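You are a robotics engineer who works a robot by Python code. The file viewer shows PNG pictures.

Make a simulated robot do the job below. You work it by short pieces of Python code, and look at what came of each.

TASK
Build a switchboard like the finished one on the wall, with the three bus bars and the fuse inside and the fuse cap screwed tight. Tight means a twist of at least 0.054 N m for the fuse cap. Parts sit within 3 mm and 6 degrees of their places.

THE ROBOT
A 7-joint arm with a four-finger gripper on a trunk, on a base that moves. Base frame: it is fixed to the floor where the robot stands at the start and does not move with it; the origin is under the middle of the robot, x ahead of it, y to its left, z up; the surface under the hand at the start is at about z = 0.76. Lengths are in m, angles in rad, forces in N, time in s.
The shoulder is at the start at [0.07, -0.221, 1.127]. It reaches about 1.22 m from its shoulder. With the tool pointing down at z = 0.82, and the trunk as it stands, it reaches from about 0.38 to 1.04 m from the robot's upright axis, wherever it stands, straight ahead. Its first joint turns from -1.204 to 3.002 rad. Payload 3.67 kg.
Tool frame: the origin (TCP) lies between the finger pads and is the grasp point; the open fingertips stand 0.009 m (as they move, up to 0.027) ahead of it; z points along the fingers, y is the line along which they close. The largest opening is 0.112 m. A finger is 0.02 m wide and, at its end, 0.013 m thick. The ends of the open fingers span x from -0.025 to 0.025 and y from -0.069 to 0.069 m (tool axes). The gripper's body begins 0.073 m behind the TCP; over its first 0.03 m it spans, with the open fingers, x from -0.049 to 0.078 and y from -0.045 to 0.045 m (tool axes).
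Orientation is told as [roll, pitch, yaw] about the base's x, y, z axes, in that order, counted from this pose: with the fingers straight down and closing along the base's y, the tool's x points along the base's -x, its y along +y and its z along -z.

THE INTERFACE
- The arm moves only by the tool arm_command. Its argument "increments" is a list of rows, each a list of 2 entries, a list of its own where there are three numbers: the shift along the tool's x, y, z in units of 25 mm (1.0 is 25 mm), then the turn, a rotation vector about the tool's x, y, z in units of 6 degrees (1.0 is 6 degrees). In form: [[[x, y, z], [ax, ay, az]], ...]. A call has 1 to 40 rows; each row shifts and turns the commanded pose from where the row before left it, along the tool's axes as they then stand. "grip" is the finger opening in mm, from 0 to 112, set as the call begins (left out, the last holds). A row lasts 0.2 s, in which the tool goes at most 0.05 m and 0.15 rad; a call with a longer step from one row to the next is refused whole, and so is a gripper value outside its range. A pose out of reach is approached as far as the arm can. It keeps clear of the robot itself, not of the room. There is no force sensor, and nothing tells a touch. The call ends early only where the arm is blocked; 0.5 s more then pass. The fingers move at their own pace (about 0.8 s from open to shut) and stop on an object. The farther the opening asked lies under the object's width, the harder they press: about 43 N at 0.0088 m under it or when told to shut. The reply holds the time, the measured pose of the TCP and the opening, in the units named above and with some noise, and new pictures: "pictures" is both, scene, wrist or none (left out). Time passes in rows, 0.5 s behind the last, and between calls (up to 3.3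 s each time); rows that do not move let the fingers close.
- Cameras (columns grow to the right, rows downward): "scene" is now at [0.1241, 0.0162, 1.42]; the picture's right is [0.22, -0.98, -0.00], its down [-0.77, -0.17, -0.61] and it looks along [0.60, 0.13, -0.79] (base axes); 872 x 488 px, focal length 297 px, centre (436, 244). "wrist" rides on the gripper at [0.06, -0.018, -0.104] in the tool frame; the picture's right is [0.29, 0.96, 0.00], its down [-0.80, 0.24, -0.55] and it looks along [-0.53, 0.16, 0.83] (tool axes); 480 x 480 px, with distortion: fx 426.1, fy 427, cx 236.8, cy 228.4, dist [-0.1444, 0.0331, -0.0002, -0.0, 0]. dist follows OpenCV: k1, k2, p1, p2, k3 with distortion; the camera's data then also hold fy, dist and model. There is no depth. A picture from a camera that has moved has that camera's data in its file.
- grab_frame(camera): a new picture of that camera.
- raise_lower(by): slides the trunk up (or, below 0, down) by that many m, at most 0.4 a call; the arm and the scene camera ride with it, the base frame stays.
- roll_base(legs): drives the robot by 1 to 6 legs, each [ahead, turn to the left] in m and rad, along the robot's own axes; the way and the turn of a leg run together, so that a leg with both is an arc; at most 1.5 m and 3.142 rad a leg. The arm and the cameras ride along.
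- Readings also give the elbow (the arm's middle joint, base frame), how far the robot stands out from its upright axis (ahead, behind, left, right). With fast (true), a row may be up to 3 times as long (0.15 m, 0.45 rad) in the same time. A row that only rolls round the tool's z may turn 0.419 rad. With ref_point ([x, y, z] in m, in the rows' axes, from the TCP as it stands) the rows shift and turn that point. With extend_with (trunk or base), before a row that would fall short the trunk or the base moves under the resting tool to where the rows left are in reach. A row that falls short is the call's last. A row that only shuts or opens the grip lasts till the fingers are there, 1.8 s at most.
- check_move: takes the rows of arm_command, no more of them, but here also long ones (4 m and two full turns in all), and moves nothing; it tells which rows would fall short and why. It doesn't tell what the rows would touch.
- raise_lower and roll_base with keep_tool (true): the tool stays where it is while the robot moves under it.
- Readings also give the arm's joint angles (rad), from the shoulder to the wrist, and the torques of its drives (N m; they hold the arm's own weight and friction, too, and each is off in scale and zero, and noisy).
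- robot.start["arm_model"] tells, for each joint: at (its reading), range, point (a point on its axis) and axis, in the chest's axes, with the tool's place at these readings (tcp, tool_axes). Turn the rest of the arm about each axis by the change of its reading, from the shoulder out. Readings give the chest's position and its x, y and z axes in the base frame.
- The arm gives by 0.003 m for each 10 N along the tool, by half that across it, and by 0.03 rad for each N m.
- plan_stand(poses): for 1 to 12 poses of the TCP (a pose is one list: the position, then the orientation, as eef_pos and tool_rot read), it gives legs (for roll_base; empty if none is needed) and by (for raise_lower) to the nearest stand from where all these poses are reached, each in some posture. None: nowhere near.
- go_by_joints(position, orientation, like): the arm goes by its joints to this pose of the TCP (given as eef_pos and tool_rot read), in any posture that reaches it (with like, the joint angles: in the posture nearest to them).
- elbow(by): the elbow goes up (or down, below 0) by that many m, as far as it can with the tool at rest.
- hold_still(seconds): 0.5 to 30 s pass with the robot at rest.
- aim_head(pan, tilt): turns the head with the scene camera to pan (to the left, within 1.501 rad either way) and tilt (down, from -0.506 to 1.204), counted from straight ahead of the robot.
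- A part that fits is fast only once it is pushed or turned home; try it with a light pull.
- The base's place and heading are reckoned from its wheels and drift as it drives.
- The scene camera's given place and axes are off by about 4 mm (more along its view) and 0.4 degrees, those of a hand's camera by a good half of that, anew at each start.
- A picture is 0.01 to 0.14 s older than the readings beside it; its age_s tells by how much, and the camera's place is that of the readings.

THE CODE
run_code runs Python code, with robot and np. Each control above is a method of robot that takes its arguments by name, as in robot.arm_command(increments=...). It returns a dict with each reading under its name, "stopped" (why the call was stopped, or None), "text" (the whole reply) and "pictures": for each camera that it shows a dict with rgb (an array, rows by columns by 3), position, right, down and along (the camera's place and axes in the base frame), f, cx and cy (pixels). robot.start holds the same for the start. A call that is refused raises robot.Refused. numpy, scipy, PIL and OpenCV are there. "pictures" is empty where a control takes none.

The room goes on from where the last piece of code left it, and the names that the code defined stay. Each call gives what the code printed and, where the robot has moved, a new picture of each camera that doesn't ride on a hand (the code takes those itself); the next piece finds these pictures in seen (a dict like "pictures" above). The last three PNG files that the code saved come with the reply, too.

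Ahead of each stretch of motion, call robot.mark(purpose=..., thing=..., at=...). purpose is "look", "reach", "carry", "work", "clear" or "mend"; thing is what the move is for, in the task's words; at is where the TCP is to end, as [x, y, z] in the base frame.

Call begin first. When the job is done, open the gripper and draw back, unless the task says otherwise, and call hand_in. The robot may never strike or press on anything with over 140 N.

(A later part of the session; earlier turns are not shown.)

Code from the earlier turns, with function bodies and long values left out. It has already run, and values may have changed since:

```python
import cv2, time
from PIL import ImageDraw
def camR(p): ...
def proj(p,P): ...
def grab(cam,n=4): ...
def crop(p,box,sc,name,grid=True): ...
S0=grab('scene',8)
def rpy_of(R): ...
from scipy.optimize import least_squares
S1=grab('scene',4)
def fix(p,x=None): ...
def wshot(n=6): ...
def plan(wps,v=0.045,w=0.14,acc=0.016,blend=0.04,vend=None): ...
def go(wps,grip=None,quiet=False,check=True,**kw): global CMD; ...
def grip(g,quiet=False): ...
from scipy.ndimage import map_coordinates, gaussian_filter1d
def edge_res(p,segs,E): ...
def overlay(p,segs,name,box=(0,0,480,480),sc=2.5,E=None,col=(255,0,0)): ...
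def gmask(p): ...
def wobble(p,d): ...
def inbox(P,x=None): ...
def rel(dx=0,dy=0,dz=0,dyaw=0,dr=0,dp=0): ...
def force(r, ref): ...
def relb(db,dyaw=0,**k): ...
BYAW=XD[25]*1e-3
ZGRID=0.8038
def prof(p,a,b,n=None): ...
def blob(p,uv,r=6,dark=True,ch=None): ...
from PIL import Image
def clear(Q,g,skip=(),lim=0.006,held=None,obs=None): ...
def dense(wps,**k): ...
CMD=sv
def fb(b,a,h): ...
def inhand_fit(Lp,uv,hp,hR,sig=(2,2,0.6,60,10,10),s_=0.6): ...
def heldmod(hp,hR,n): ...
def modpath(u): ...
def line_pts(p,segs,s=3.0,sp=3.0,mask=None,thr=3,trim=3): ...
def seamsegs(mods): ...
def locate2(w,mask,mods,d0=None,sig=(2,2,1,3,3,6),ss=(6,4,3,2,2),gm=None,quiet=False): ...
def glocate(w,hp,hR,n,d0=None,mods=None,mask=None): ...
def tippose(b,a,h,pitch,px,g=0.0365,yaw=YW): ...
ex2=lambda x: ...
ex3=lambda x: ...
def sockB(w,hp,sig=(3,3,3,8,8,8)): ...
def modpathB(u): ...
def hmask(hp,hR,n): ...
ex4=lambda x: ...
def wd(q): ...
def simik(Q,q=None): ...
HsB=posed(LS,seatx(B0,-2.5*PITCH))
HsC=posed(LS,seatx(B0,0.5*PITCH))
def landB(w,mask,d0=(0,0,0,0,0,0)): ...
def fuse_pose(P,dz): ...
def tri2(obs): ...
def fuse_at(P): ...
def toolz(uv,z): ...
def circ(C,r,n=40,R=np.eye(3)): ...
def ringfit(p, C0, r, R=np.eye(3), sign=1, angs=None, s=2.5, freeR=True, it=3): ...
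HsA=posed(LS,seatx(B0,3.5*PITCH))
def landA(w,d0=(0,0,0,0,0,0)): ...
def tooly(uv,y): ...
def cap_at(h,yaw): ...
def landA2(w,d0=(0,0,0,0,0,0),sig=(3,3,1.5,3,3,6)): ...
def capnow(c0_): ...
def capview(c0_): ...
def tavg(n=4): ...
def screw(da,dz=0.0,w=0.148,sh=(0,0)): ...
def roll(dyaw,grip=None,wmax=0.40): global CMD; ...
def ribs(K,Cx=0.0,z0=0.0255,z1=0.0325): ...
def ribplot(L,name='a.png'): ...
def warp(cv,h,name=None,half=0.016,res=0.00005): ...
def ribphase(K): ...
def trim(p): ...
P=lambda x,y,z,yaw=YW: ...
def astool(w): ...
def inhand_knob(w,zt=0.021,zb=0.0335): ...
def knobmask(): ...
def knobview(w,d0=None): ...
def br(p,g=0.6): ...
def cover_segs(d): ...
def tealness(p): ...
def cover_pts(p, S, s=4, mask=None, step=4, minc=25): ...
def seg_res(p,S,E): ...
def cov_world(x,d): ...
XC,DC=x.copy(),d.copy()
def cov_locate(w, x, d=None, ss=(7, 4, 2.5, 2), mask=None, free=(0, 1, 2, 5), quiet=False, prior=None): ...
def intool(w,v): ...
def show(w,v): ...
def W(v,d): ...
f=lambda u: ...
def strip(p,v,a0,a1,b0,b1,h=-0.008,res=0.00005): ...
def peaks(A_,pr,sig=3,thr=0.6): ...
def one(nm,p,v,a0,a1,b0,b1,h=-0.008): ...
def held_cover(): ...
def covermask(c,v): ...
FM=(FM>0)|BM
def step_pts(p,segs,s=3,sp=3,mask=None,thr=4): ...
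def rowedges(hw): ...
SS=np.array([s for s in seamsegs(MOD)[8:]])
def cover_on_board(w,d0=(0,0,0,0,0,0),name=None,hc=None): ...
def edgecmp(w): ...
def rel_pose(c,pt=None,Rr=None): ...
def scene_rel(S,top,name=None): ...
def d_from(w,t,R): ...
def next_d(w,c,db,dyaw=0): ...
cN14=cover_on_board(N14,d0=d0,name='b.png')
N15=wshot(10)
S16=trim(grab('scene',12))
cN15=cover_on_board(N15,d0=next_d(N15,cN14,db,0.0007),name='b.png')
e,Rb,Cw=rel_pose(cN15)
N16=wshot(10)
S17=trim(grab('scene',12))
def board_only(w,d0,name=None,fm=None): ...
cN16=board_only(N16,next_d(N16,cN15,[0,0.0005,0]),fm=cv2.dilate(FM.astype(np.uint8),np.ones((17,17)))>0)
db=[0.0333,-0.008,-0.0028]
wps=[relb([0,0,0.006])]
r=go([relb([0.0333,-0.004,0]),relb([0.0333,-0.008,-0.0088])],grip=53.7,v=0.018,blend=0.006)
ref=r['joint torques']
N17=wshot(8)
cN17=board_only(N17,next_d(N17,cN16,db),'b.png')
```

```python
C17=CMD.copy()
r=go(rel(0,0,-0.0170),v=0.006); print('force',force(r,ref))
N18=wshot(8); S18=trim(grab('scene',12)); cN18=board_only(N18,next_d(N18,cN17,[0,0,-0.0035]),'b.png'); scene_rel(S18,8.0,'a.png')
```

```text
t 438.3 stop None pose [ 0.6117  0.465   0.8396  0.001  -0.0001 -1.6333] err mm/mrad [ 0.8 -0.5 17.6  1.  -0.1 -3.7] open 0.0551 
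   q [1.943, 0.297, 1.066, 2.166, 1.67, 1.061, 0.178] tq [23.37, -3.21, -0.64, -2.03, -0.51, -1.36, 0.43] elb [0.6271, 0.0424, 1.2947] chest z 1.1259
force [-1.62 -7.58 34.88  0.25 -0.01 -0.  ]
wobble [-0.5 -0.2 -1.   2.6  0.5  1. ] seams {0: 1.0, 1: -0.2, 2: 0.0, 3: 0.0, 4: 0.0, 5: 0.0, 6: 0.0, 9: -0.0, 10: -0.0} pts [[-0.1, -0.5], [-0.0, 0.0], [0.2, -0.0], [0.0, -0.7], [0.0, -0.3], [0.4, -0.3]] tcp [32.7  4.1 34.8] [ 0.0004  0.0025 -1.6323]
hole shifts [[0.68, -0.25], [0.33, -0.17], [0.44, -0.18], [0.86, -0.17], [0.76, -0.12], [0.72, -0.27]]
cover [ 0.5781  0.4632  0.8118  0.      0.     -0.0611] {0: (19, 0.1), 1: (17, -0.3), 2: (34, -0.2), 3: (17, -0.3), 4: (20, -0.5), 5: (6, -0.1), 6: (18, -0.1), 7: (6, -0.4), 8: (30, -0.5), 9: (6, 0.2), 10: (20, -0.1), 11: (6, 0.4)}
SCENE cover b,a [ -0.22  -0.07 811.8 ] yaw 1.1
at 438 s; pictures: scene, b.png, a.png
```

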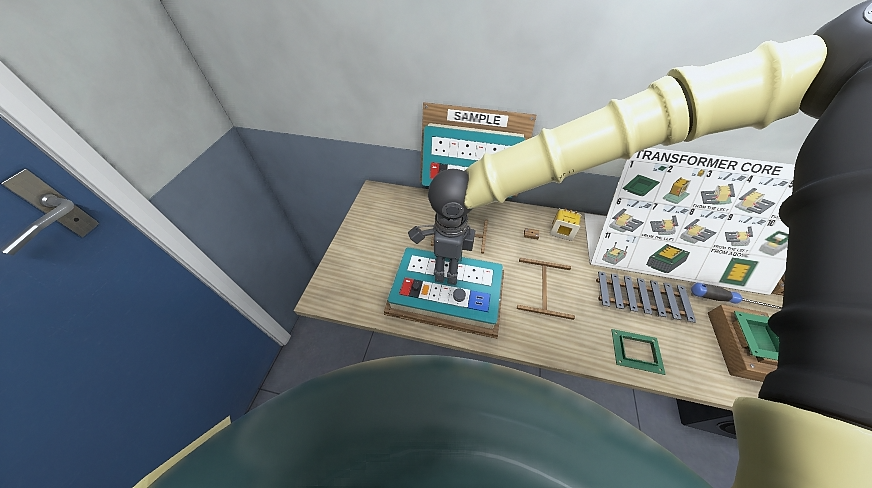

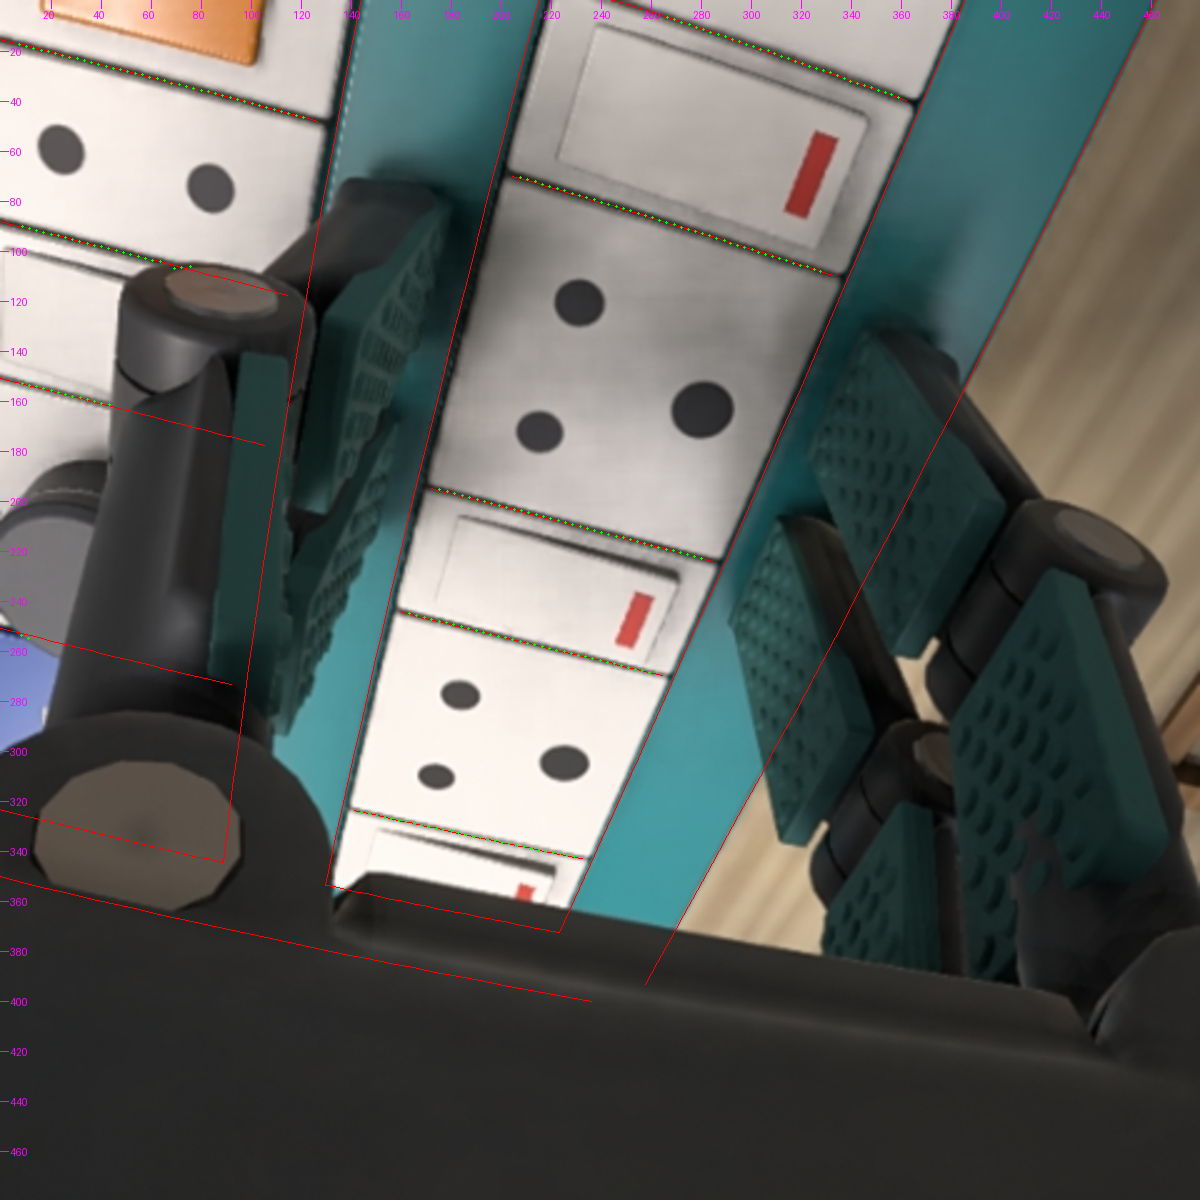

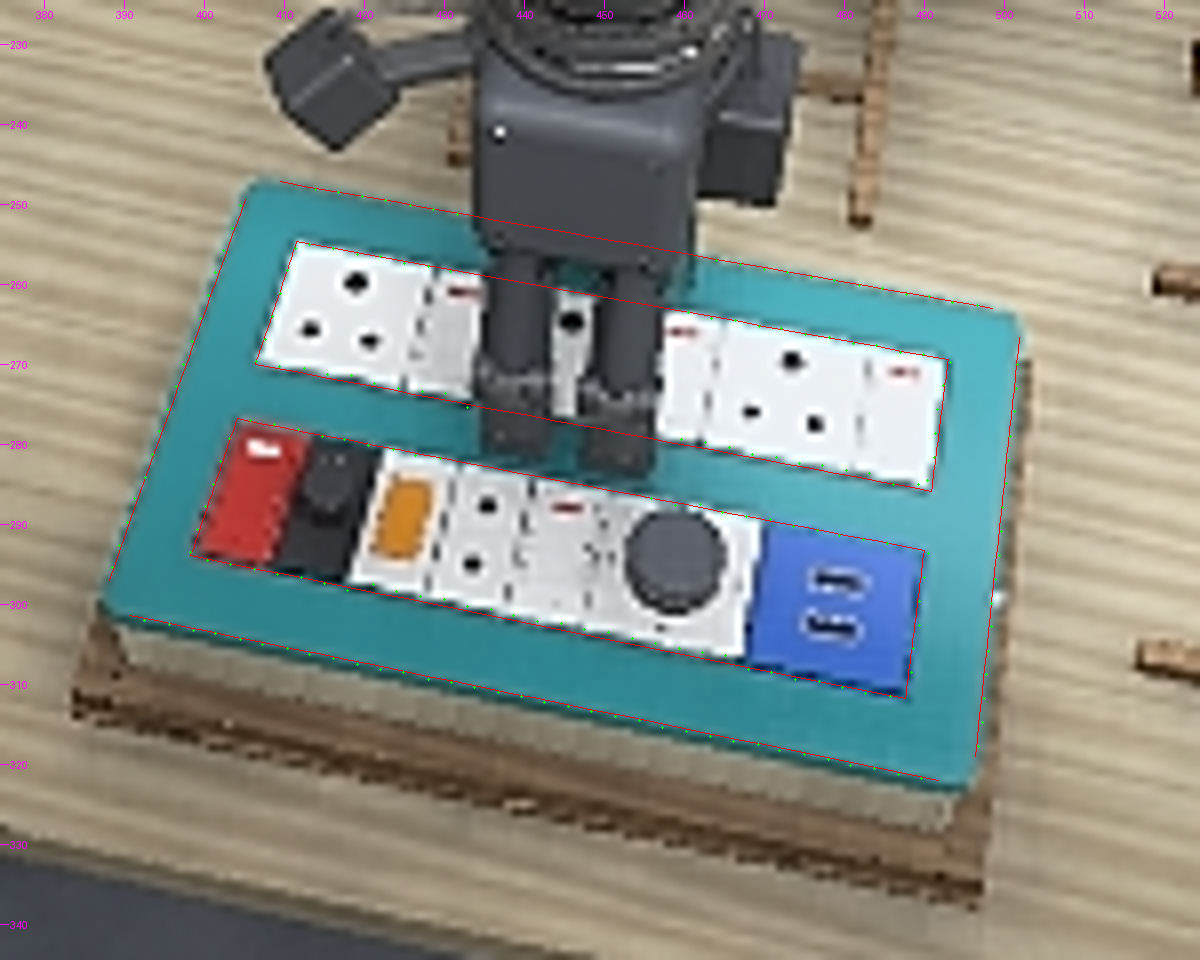

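```python
import matplotlib; matplotlib.use('Agg'); import matplotlib.pyplot as plt
def prof(c,b0,b1,a0,a1,h):
    Bs=np.arange(b0,b1,0.05); As=np.linspace(a0,a1,30); img=c['rgb'].astype(float)
    uv=proj(c,np.array([fb(b,a,h) for a in As for b in Bs]))
    return Bs,np.stack([map_coordinates(img[...,k],[uv[:,1],uv[:,0]],order=3) for k in range(3)],1).reshape(len(As),len(Bs),3).mean(0)
def cmp(cs,labs):
    fig,ax=plt.subplots(2,3,figsize=(15,9))
    for x_,(b0,b1,a0,a1) in zip(ax.ravel(),[(-14,-7,38,54),(7,14,38,54),(52,59,38,54),(74,82,45,65),(52,59,-75,-40),(74,82,-95,-70)]):
        for c,l,ls in zip(cs,labs,('-','--',':')):
            B_,pr=prof(c,b0,b1,a0,a1,8.3); x_.plot(B_,pr[:,0],'r'+ls,label=l); x_.plot(B_,pr[:,1],'g'+ls)
        x_.set_title(f'a {a0}..{a1}'); x_.grid()
    ax[0,0].legend(); plt.tight_layout(); plt.savefig('a.png',dpi=80); plt.close()
cmp([cN17,cN18],['before','pressed'])
```

```text
Traceback (most recent call last):
  File "code315", line 1, in <module>
    import matplotlib; matplotlib.use('Agg'); import matplotlib.pyplot as plt
    ^^^^^^^^^^^^^^^^^
ModuleNotFoundError: No module named 'matplotlib'
at 438 s; pictures: none, as the robot has not moved
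```

```python
def prof(c,b0,b1,a0,a1,h):
    Bs=np.arange(b0,b1,0.05); As=np.linspace(a0,a1,30); img=c['rgb'].astype(float)
    uv=proj(c,np.array([fb(b,a,h) for a in As for b in Bs]))
    return Bs,np.stack([map_coordinates(img[...,k],[uv[:,1],uv[:,0]],order=3) for k in range(3)],1).reshape(len(As),len(Bs),3).mean(0)
def cmp(cs):
    im=Image.new('RGB',(1500,900),'white'); d=ImageDraw.Draw(im)
    for i,(b0,b1,a0,a1) in enumerate([(-14,-7,38,54),(7,14,38,54),(52,59,38,54),(74,82,45,65),(52,59,-75,-40),(74,82,-95,-70)]):
        ox,oy=500*(i%3)+10,450*(i//3)+430; X=lambda b:ox+(b-b0)/(b1-b0)*480
        for b in range(b0,b1+1): d.line([(X(b),oy),(X(b),oy-400)],fill=(220,220,220)); d.text((X(b)-5,oy+2),str(b),fill='black')
        d.text((ox,oy-415),f'a {a0}..{a1}',fill='black')
        for c,cols in zip(cs,(((255,150,150),(140,220,140)),((200,0,0),(0,120,0)),((0,0,255),(0,160,200)))):
            B_,pr=prof(c,b0,b1,a0,a1,8.3)
            for k in(0,1): d.line([(X(b),oy-v*1.55) for b,v in zip(B_,pr[:,k])],fill=cols[k],width=2)
    im.save('a.png')
cmp([cN17,cN18])
```

```text
at 438 s; pictures: a.png
```

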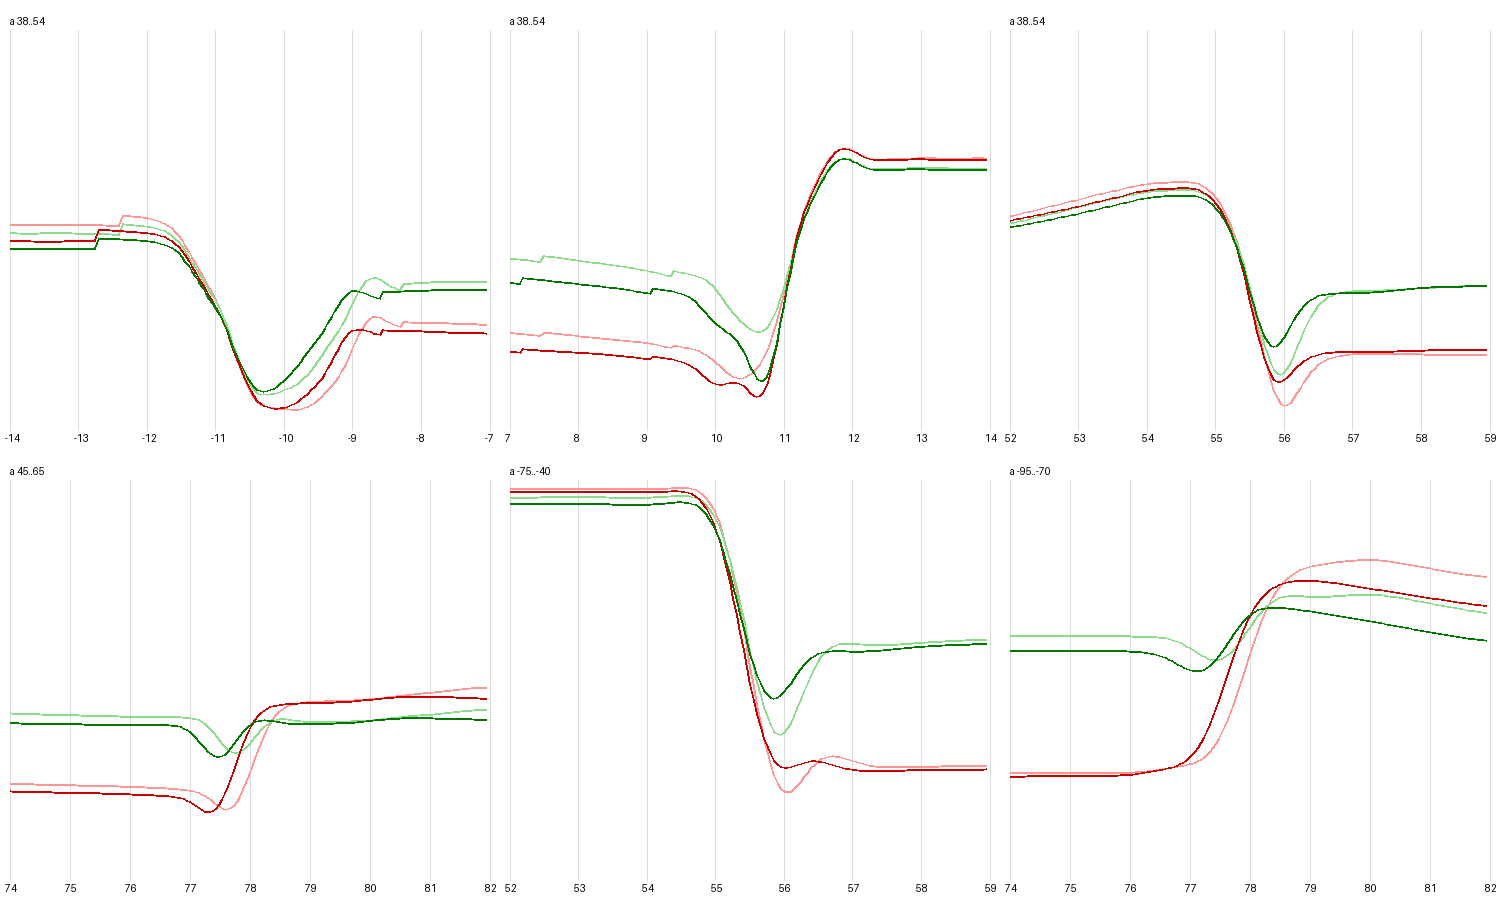

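```python
robot.mark(purpose='clear',thing='cover plate',at=fb(34.5,5,42).round(4).tolist())
r=go([relb([0.0012,0,0.010]),relb([0.0012,0,0.0185])],v=0.005,blend=0.002); print('force',force(r,ref))
N19=wshot(10); cN19=board_only(N19,next_d(N19,cN17,[0.0012,0,0.0015]),'b.png'); cmp([cN17,cN18,cN19])
```

```text
t 439.5 stop None pose [ 0.6148  0.4663  0.8456 -0.0004  0.001  -1.6322] err mm/mrad [ 2.7  0.9  5.1 -0.4  1.  -2.6] open 0.0542 
   q [1.95, 0.302, 1.073, 2.164, 1.686, 1.065, 0.169] tq [38.13, 1.76, 10.26, -3.07, 0.0, 0.09, 0.35] elb [0.6245, 0.0406, 1.2962] chest z 1.1251
force [-0.75 -1.79  0.52  0.43 -0.25 -0.07]
wobble [-1.  -0.8 -1.5  1.4  1.  -0.4] seams {0: 0.5, 1: -0.2, 2: -0.0, 3: 0.0, 4: -0.0, 5: -0.0, 6: 0.0, 9: 0.0, 10: 0.0} pts [[-0.1, -0.4], [-0.0, 0.0], [0.2, -0.0], [-0.0, -0.6], [0.0, -0.3], [0.3, -0.3]] tcp [35.1  4.7 40.3] [-0.0015  0.0024 -1.6326]
at 440 s; pictures: scene, b.png, a.png
```

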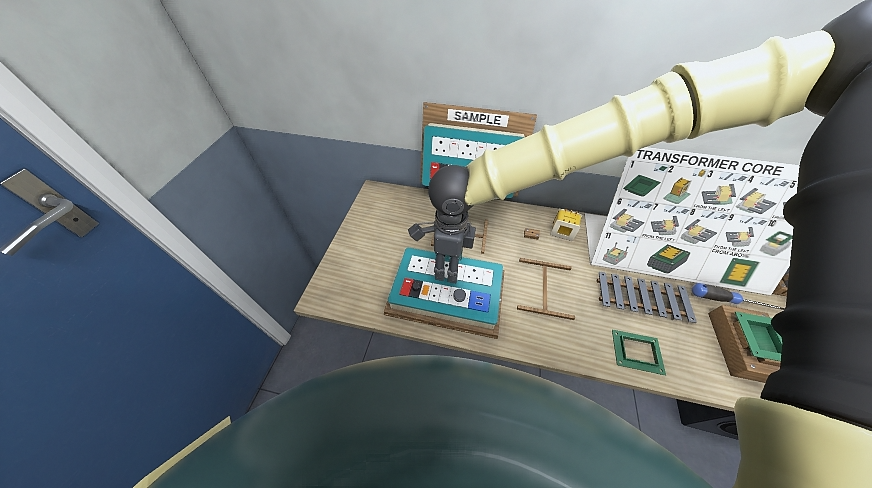

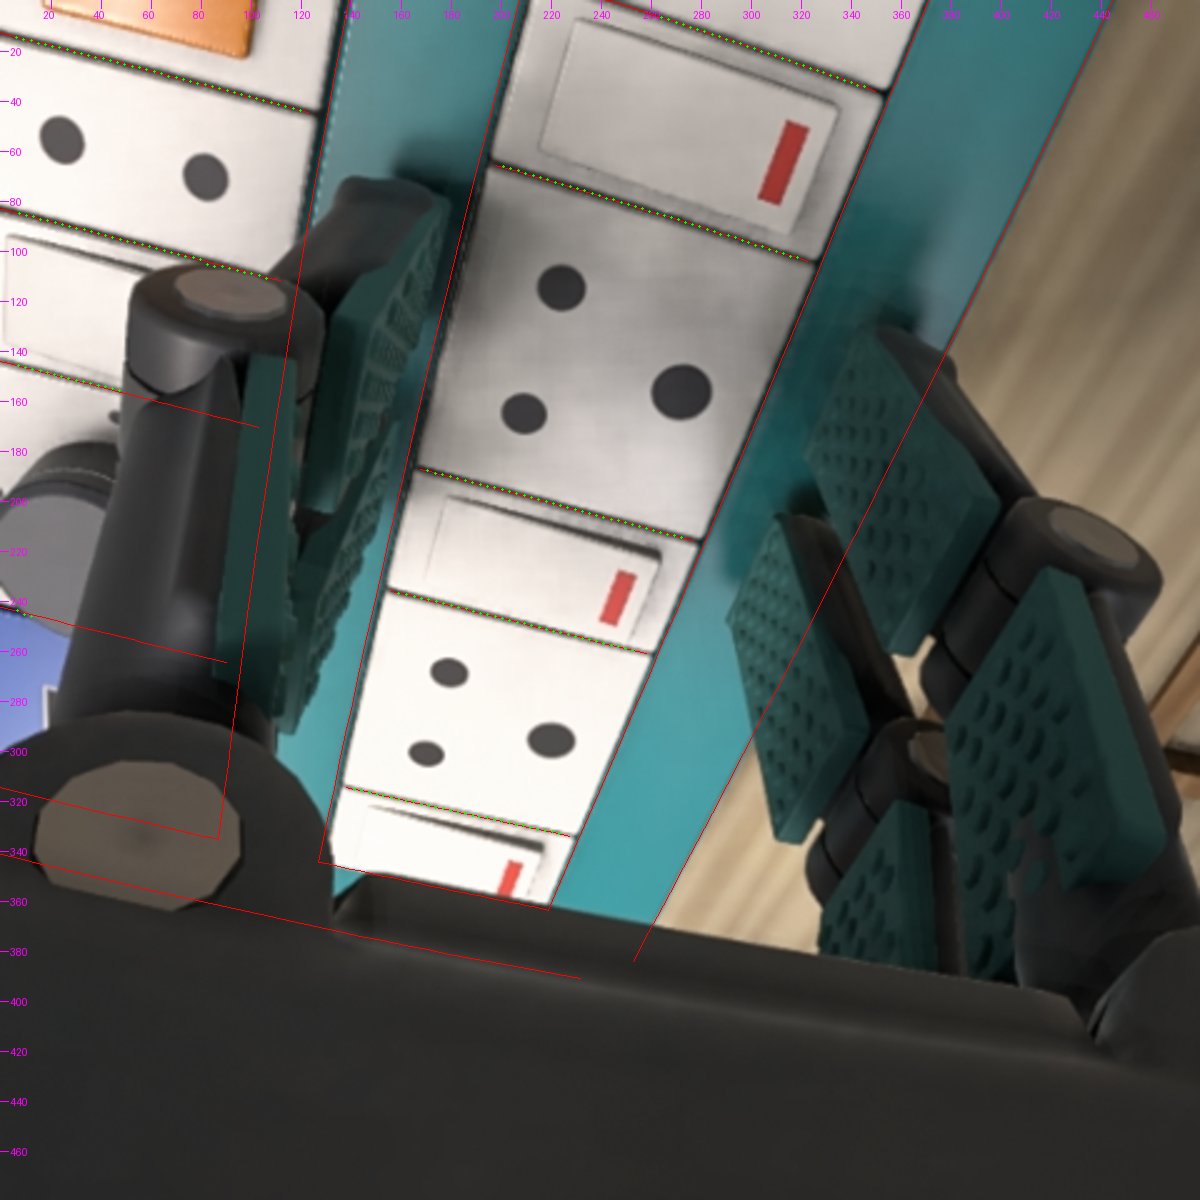

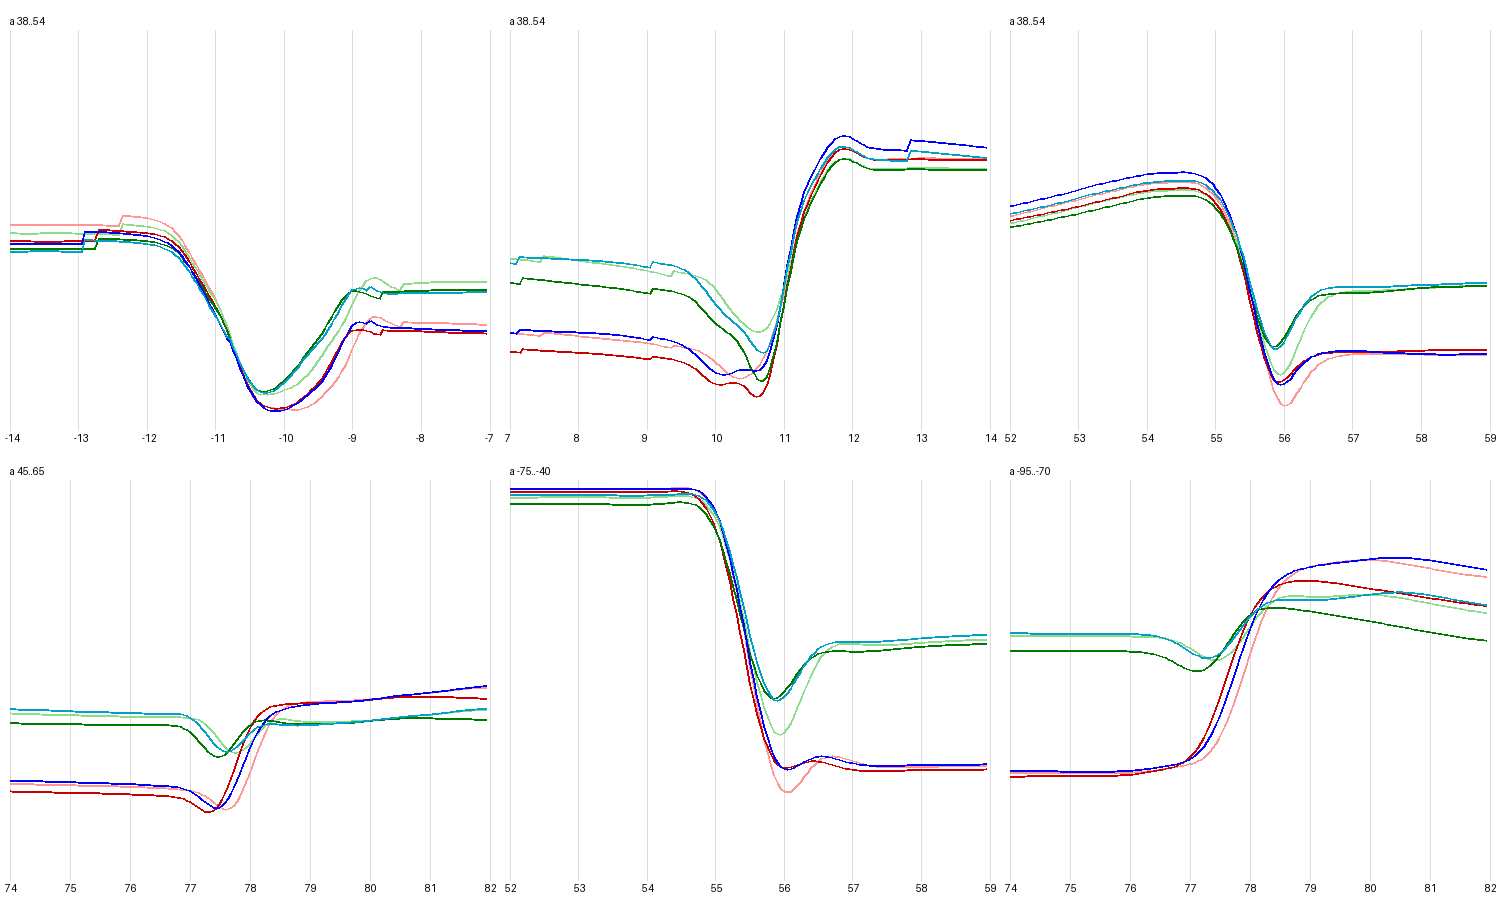

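```python
robot.mark(purpose='clear',thing='switchboard',at=[0.60,0.22,0.96])
r=go(rel(0,0,0.035),v=0.02,quiet=True)
N20=wshot(6)
wps=[rel(0,0,0.05),P(0.60,0.22,0.96,CMD[5])]
Q=plan(wps,blend=0.04); print(min(wd(q) for q in Q),clear(dense(Q),0.1,lim=0.02,skip=('cover',)))
r=go(wps,grip=100,blend=0.04)
S19=trim(grab('scene',12))
crop(S19,(370,95,545,345),5,'a.png',grid=False); Image.fromarray(N20['rgb']).resize((960,960),Image.BICUBIC).save('b.png'); scene_rel(S19,8.0)
a=Image.fromarray(S0['rgb']); b=Image.fromarray(S1['rgb']); c=Image.fromarray(S19['rgb']); im=Image.new('RGB',(1100,1120))
im.paste(b.crop((290,90,840,370+0)).resize((1100,560),Image.BICUBIC),(0,0)); im.paste(c.crop((290,90,840,370)).resize((1100,560),Image.BICUBIC),(0,560)); im.save('c.png')
```

```text
0.44764519745621517 {}
t 443.4 stop None pose [ 0.6014  0.221   0.9639 -0.0037  0.0016 -1.6334] err mm/mrad [ 1.4  1.   3.9 -3.7  1.6 -3.8] open 0.1001 
   q [2.185, 0.901, 1.025, 2.361, 1.81, 1.286, -0.251] tq [29.68, -10.56, 9.53, -4.72, 0.01, 0.12, 0.41] elb [0.4259, -0.2121, 1.3131] chest z 1.1269
hole shifts [[0.58, -0.14], [0.24, -0.21], [0.24, -0.12], [0.66, -0.22], [0.65, -0.12], [0.64, -0.03]]
cover [ 0.5782  0.4632  0.8118  0.      0.     -0.0612] {0: (29, 0.1), 1: (17, -0.3), 2: (34, -0.2), 3: (17, -0.3), 4: (28, -0.6), 5: (6, -0.1), 6: (27, -0.0), 7: (6, -0.6), 8: (30, 0.1), 9: (6, 0.2), 10: (28, -0.1), 11: (6, 0.5)}
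SCENE cover b,a [ -0.13  -0.11 811.8 ] yaw 1.0
at 443 s; pictures: scene, a.png, b.png, c.png
```

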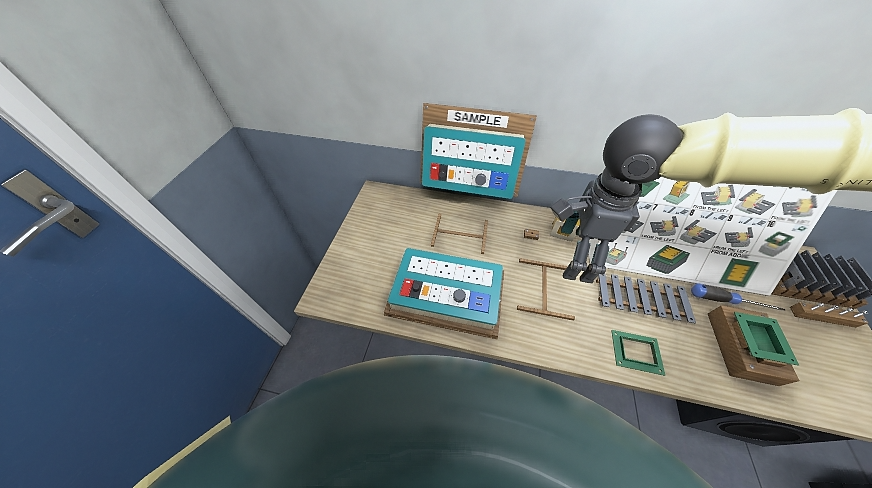

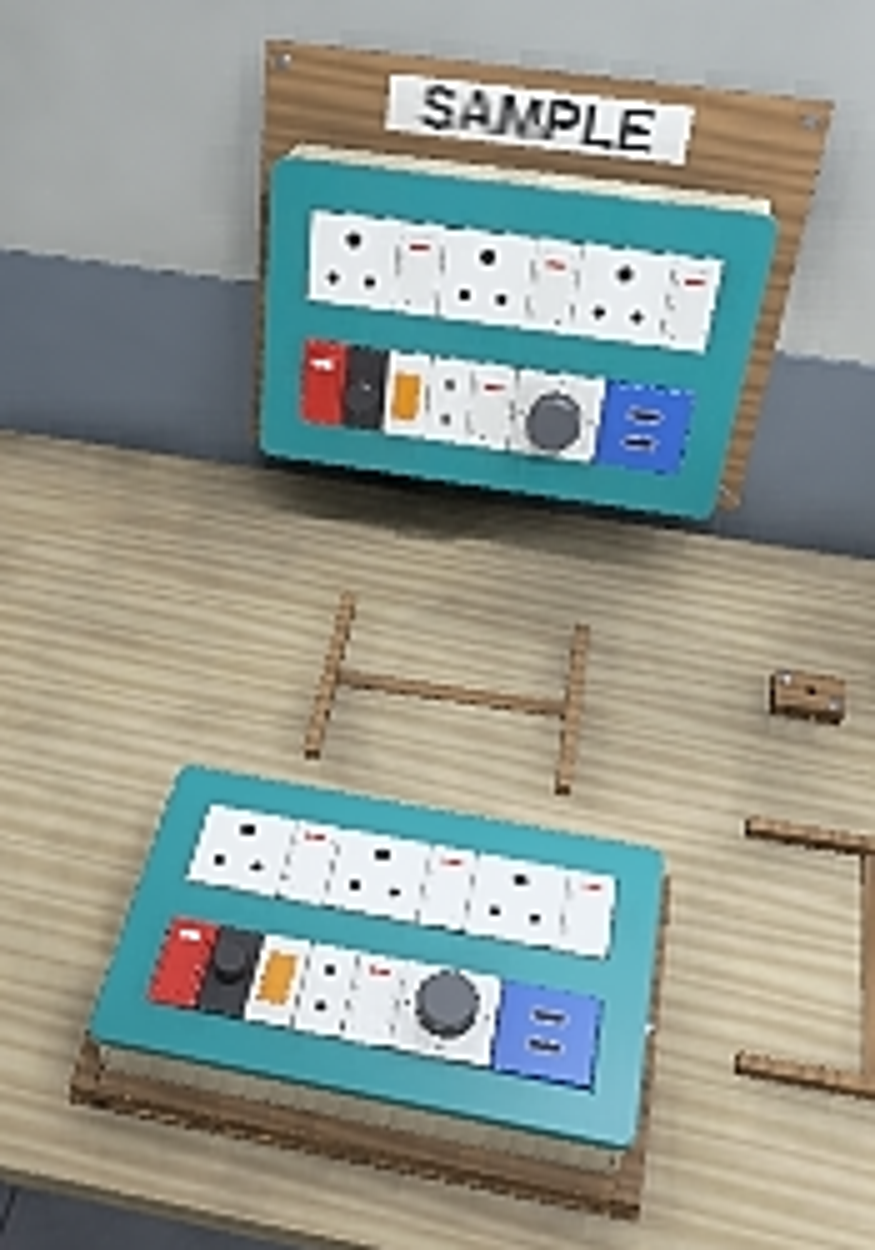

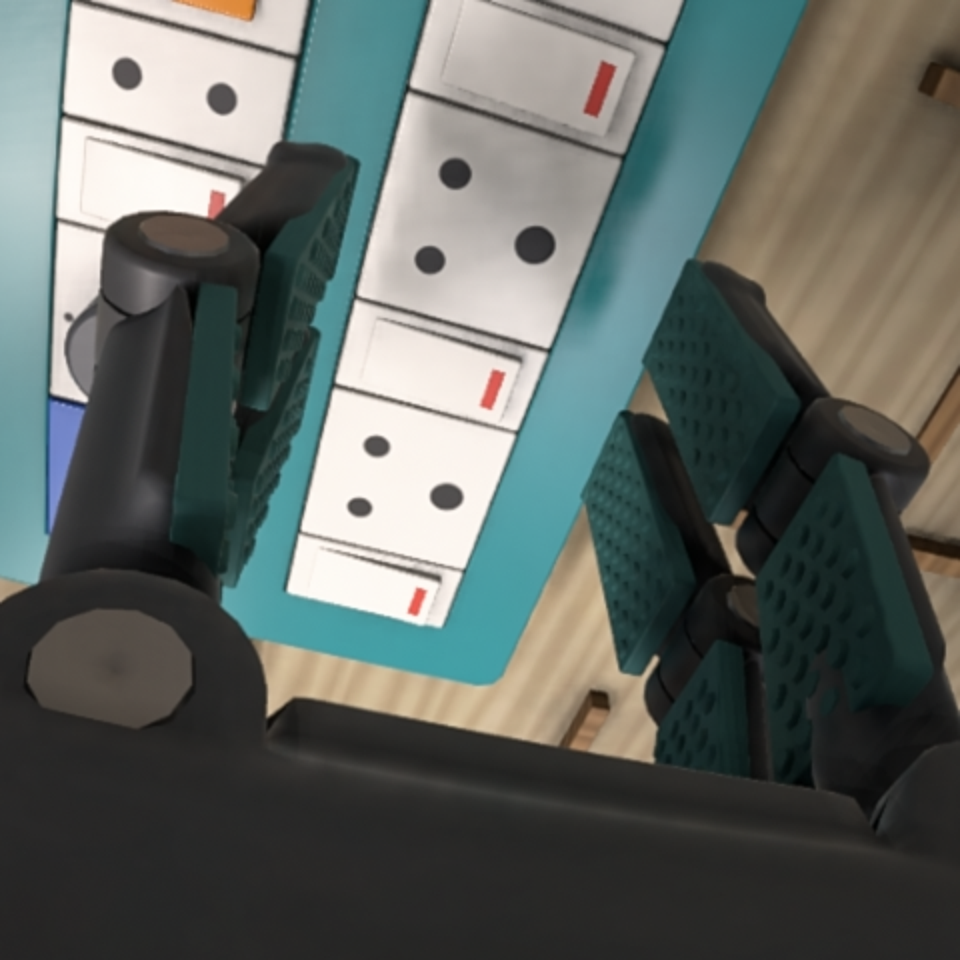

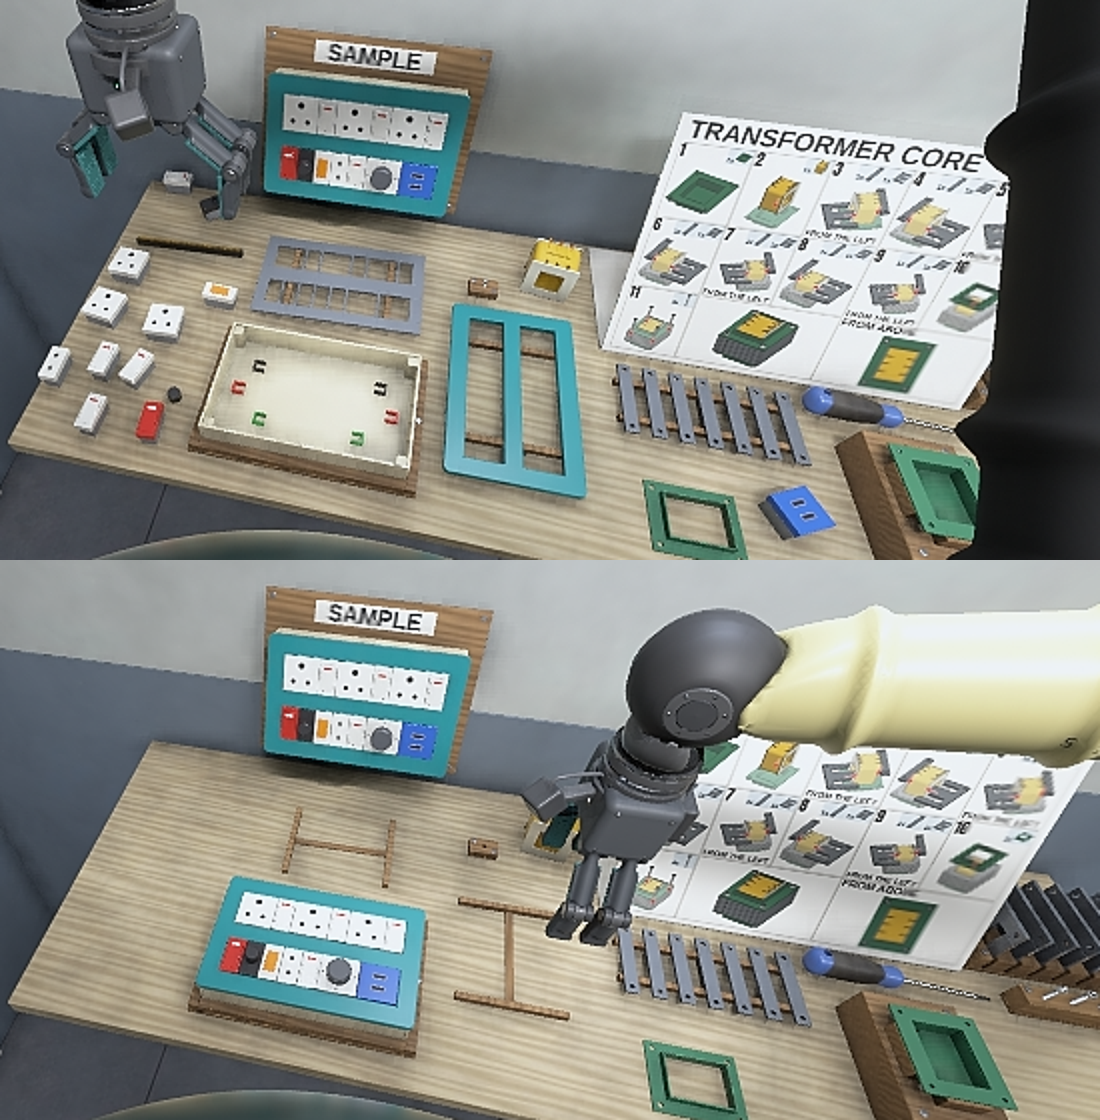

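Request:
hand_in()

```text
Handed in.
```

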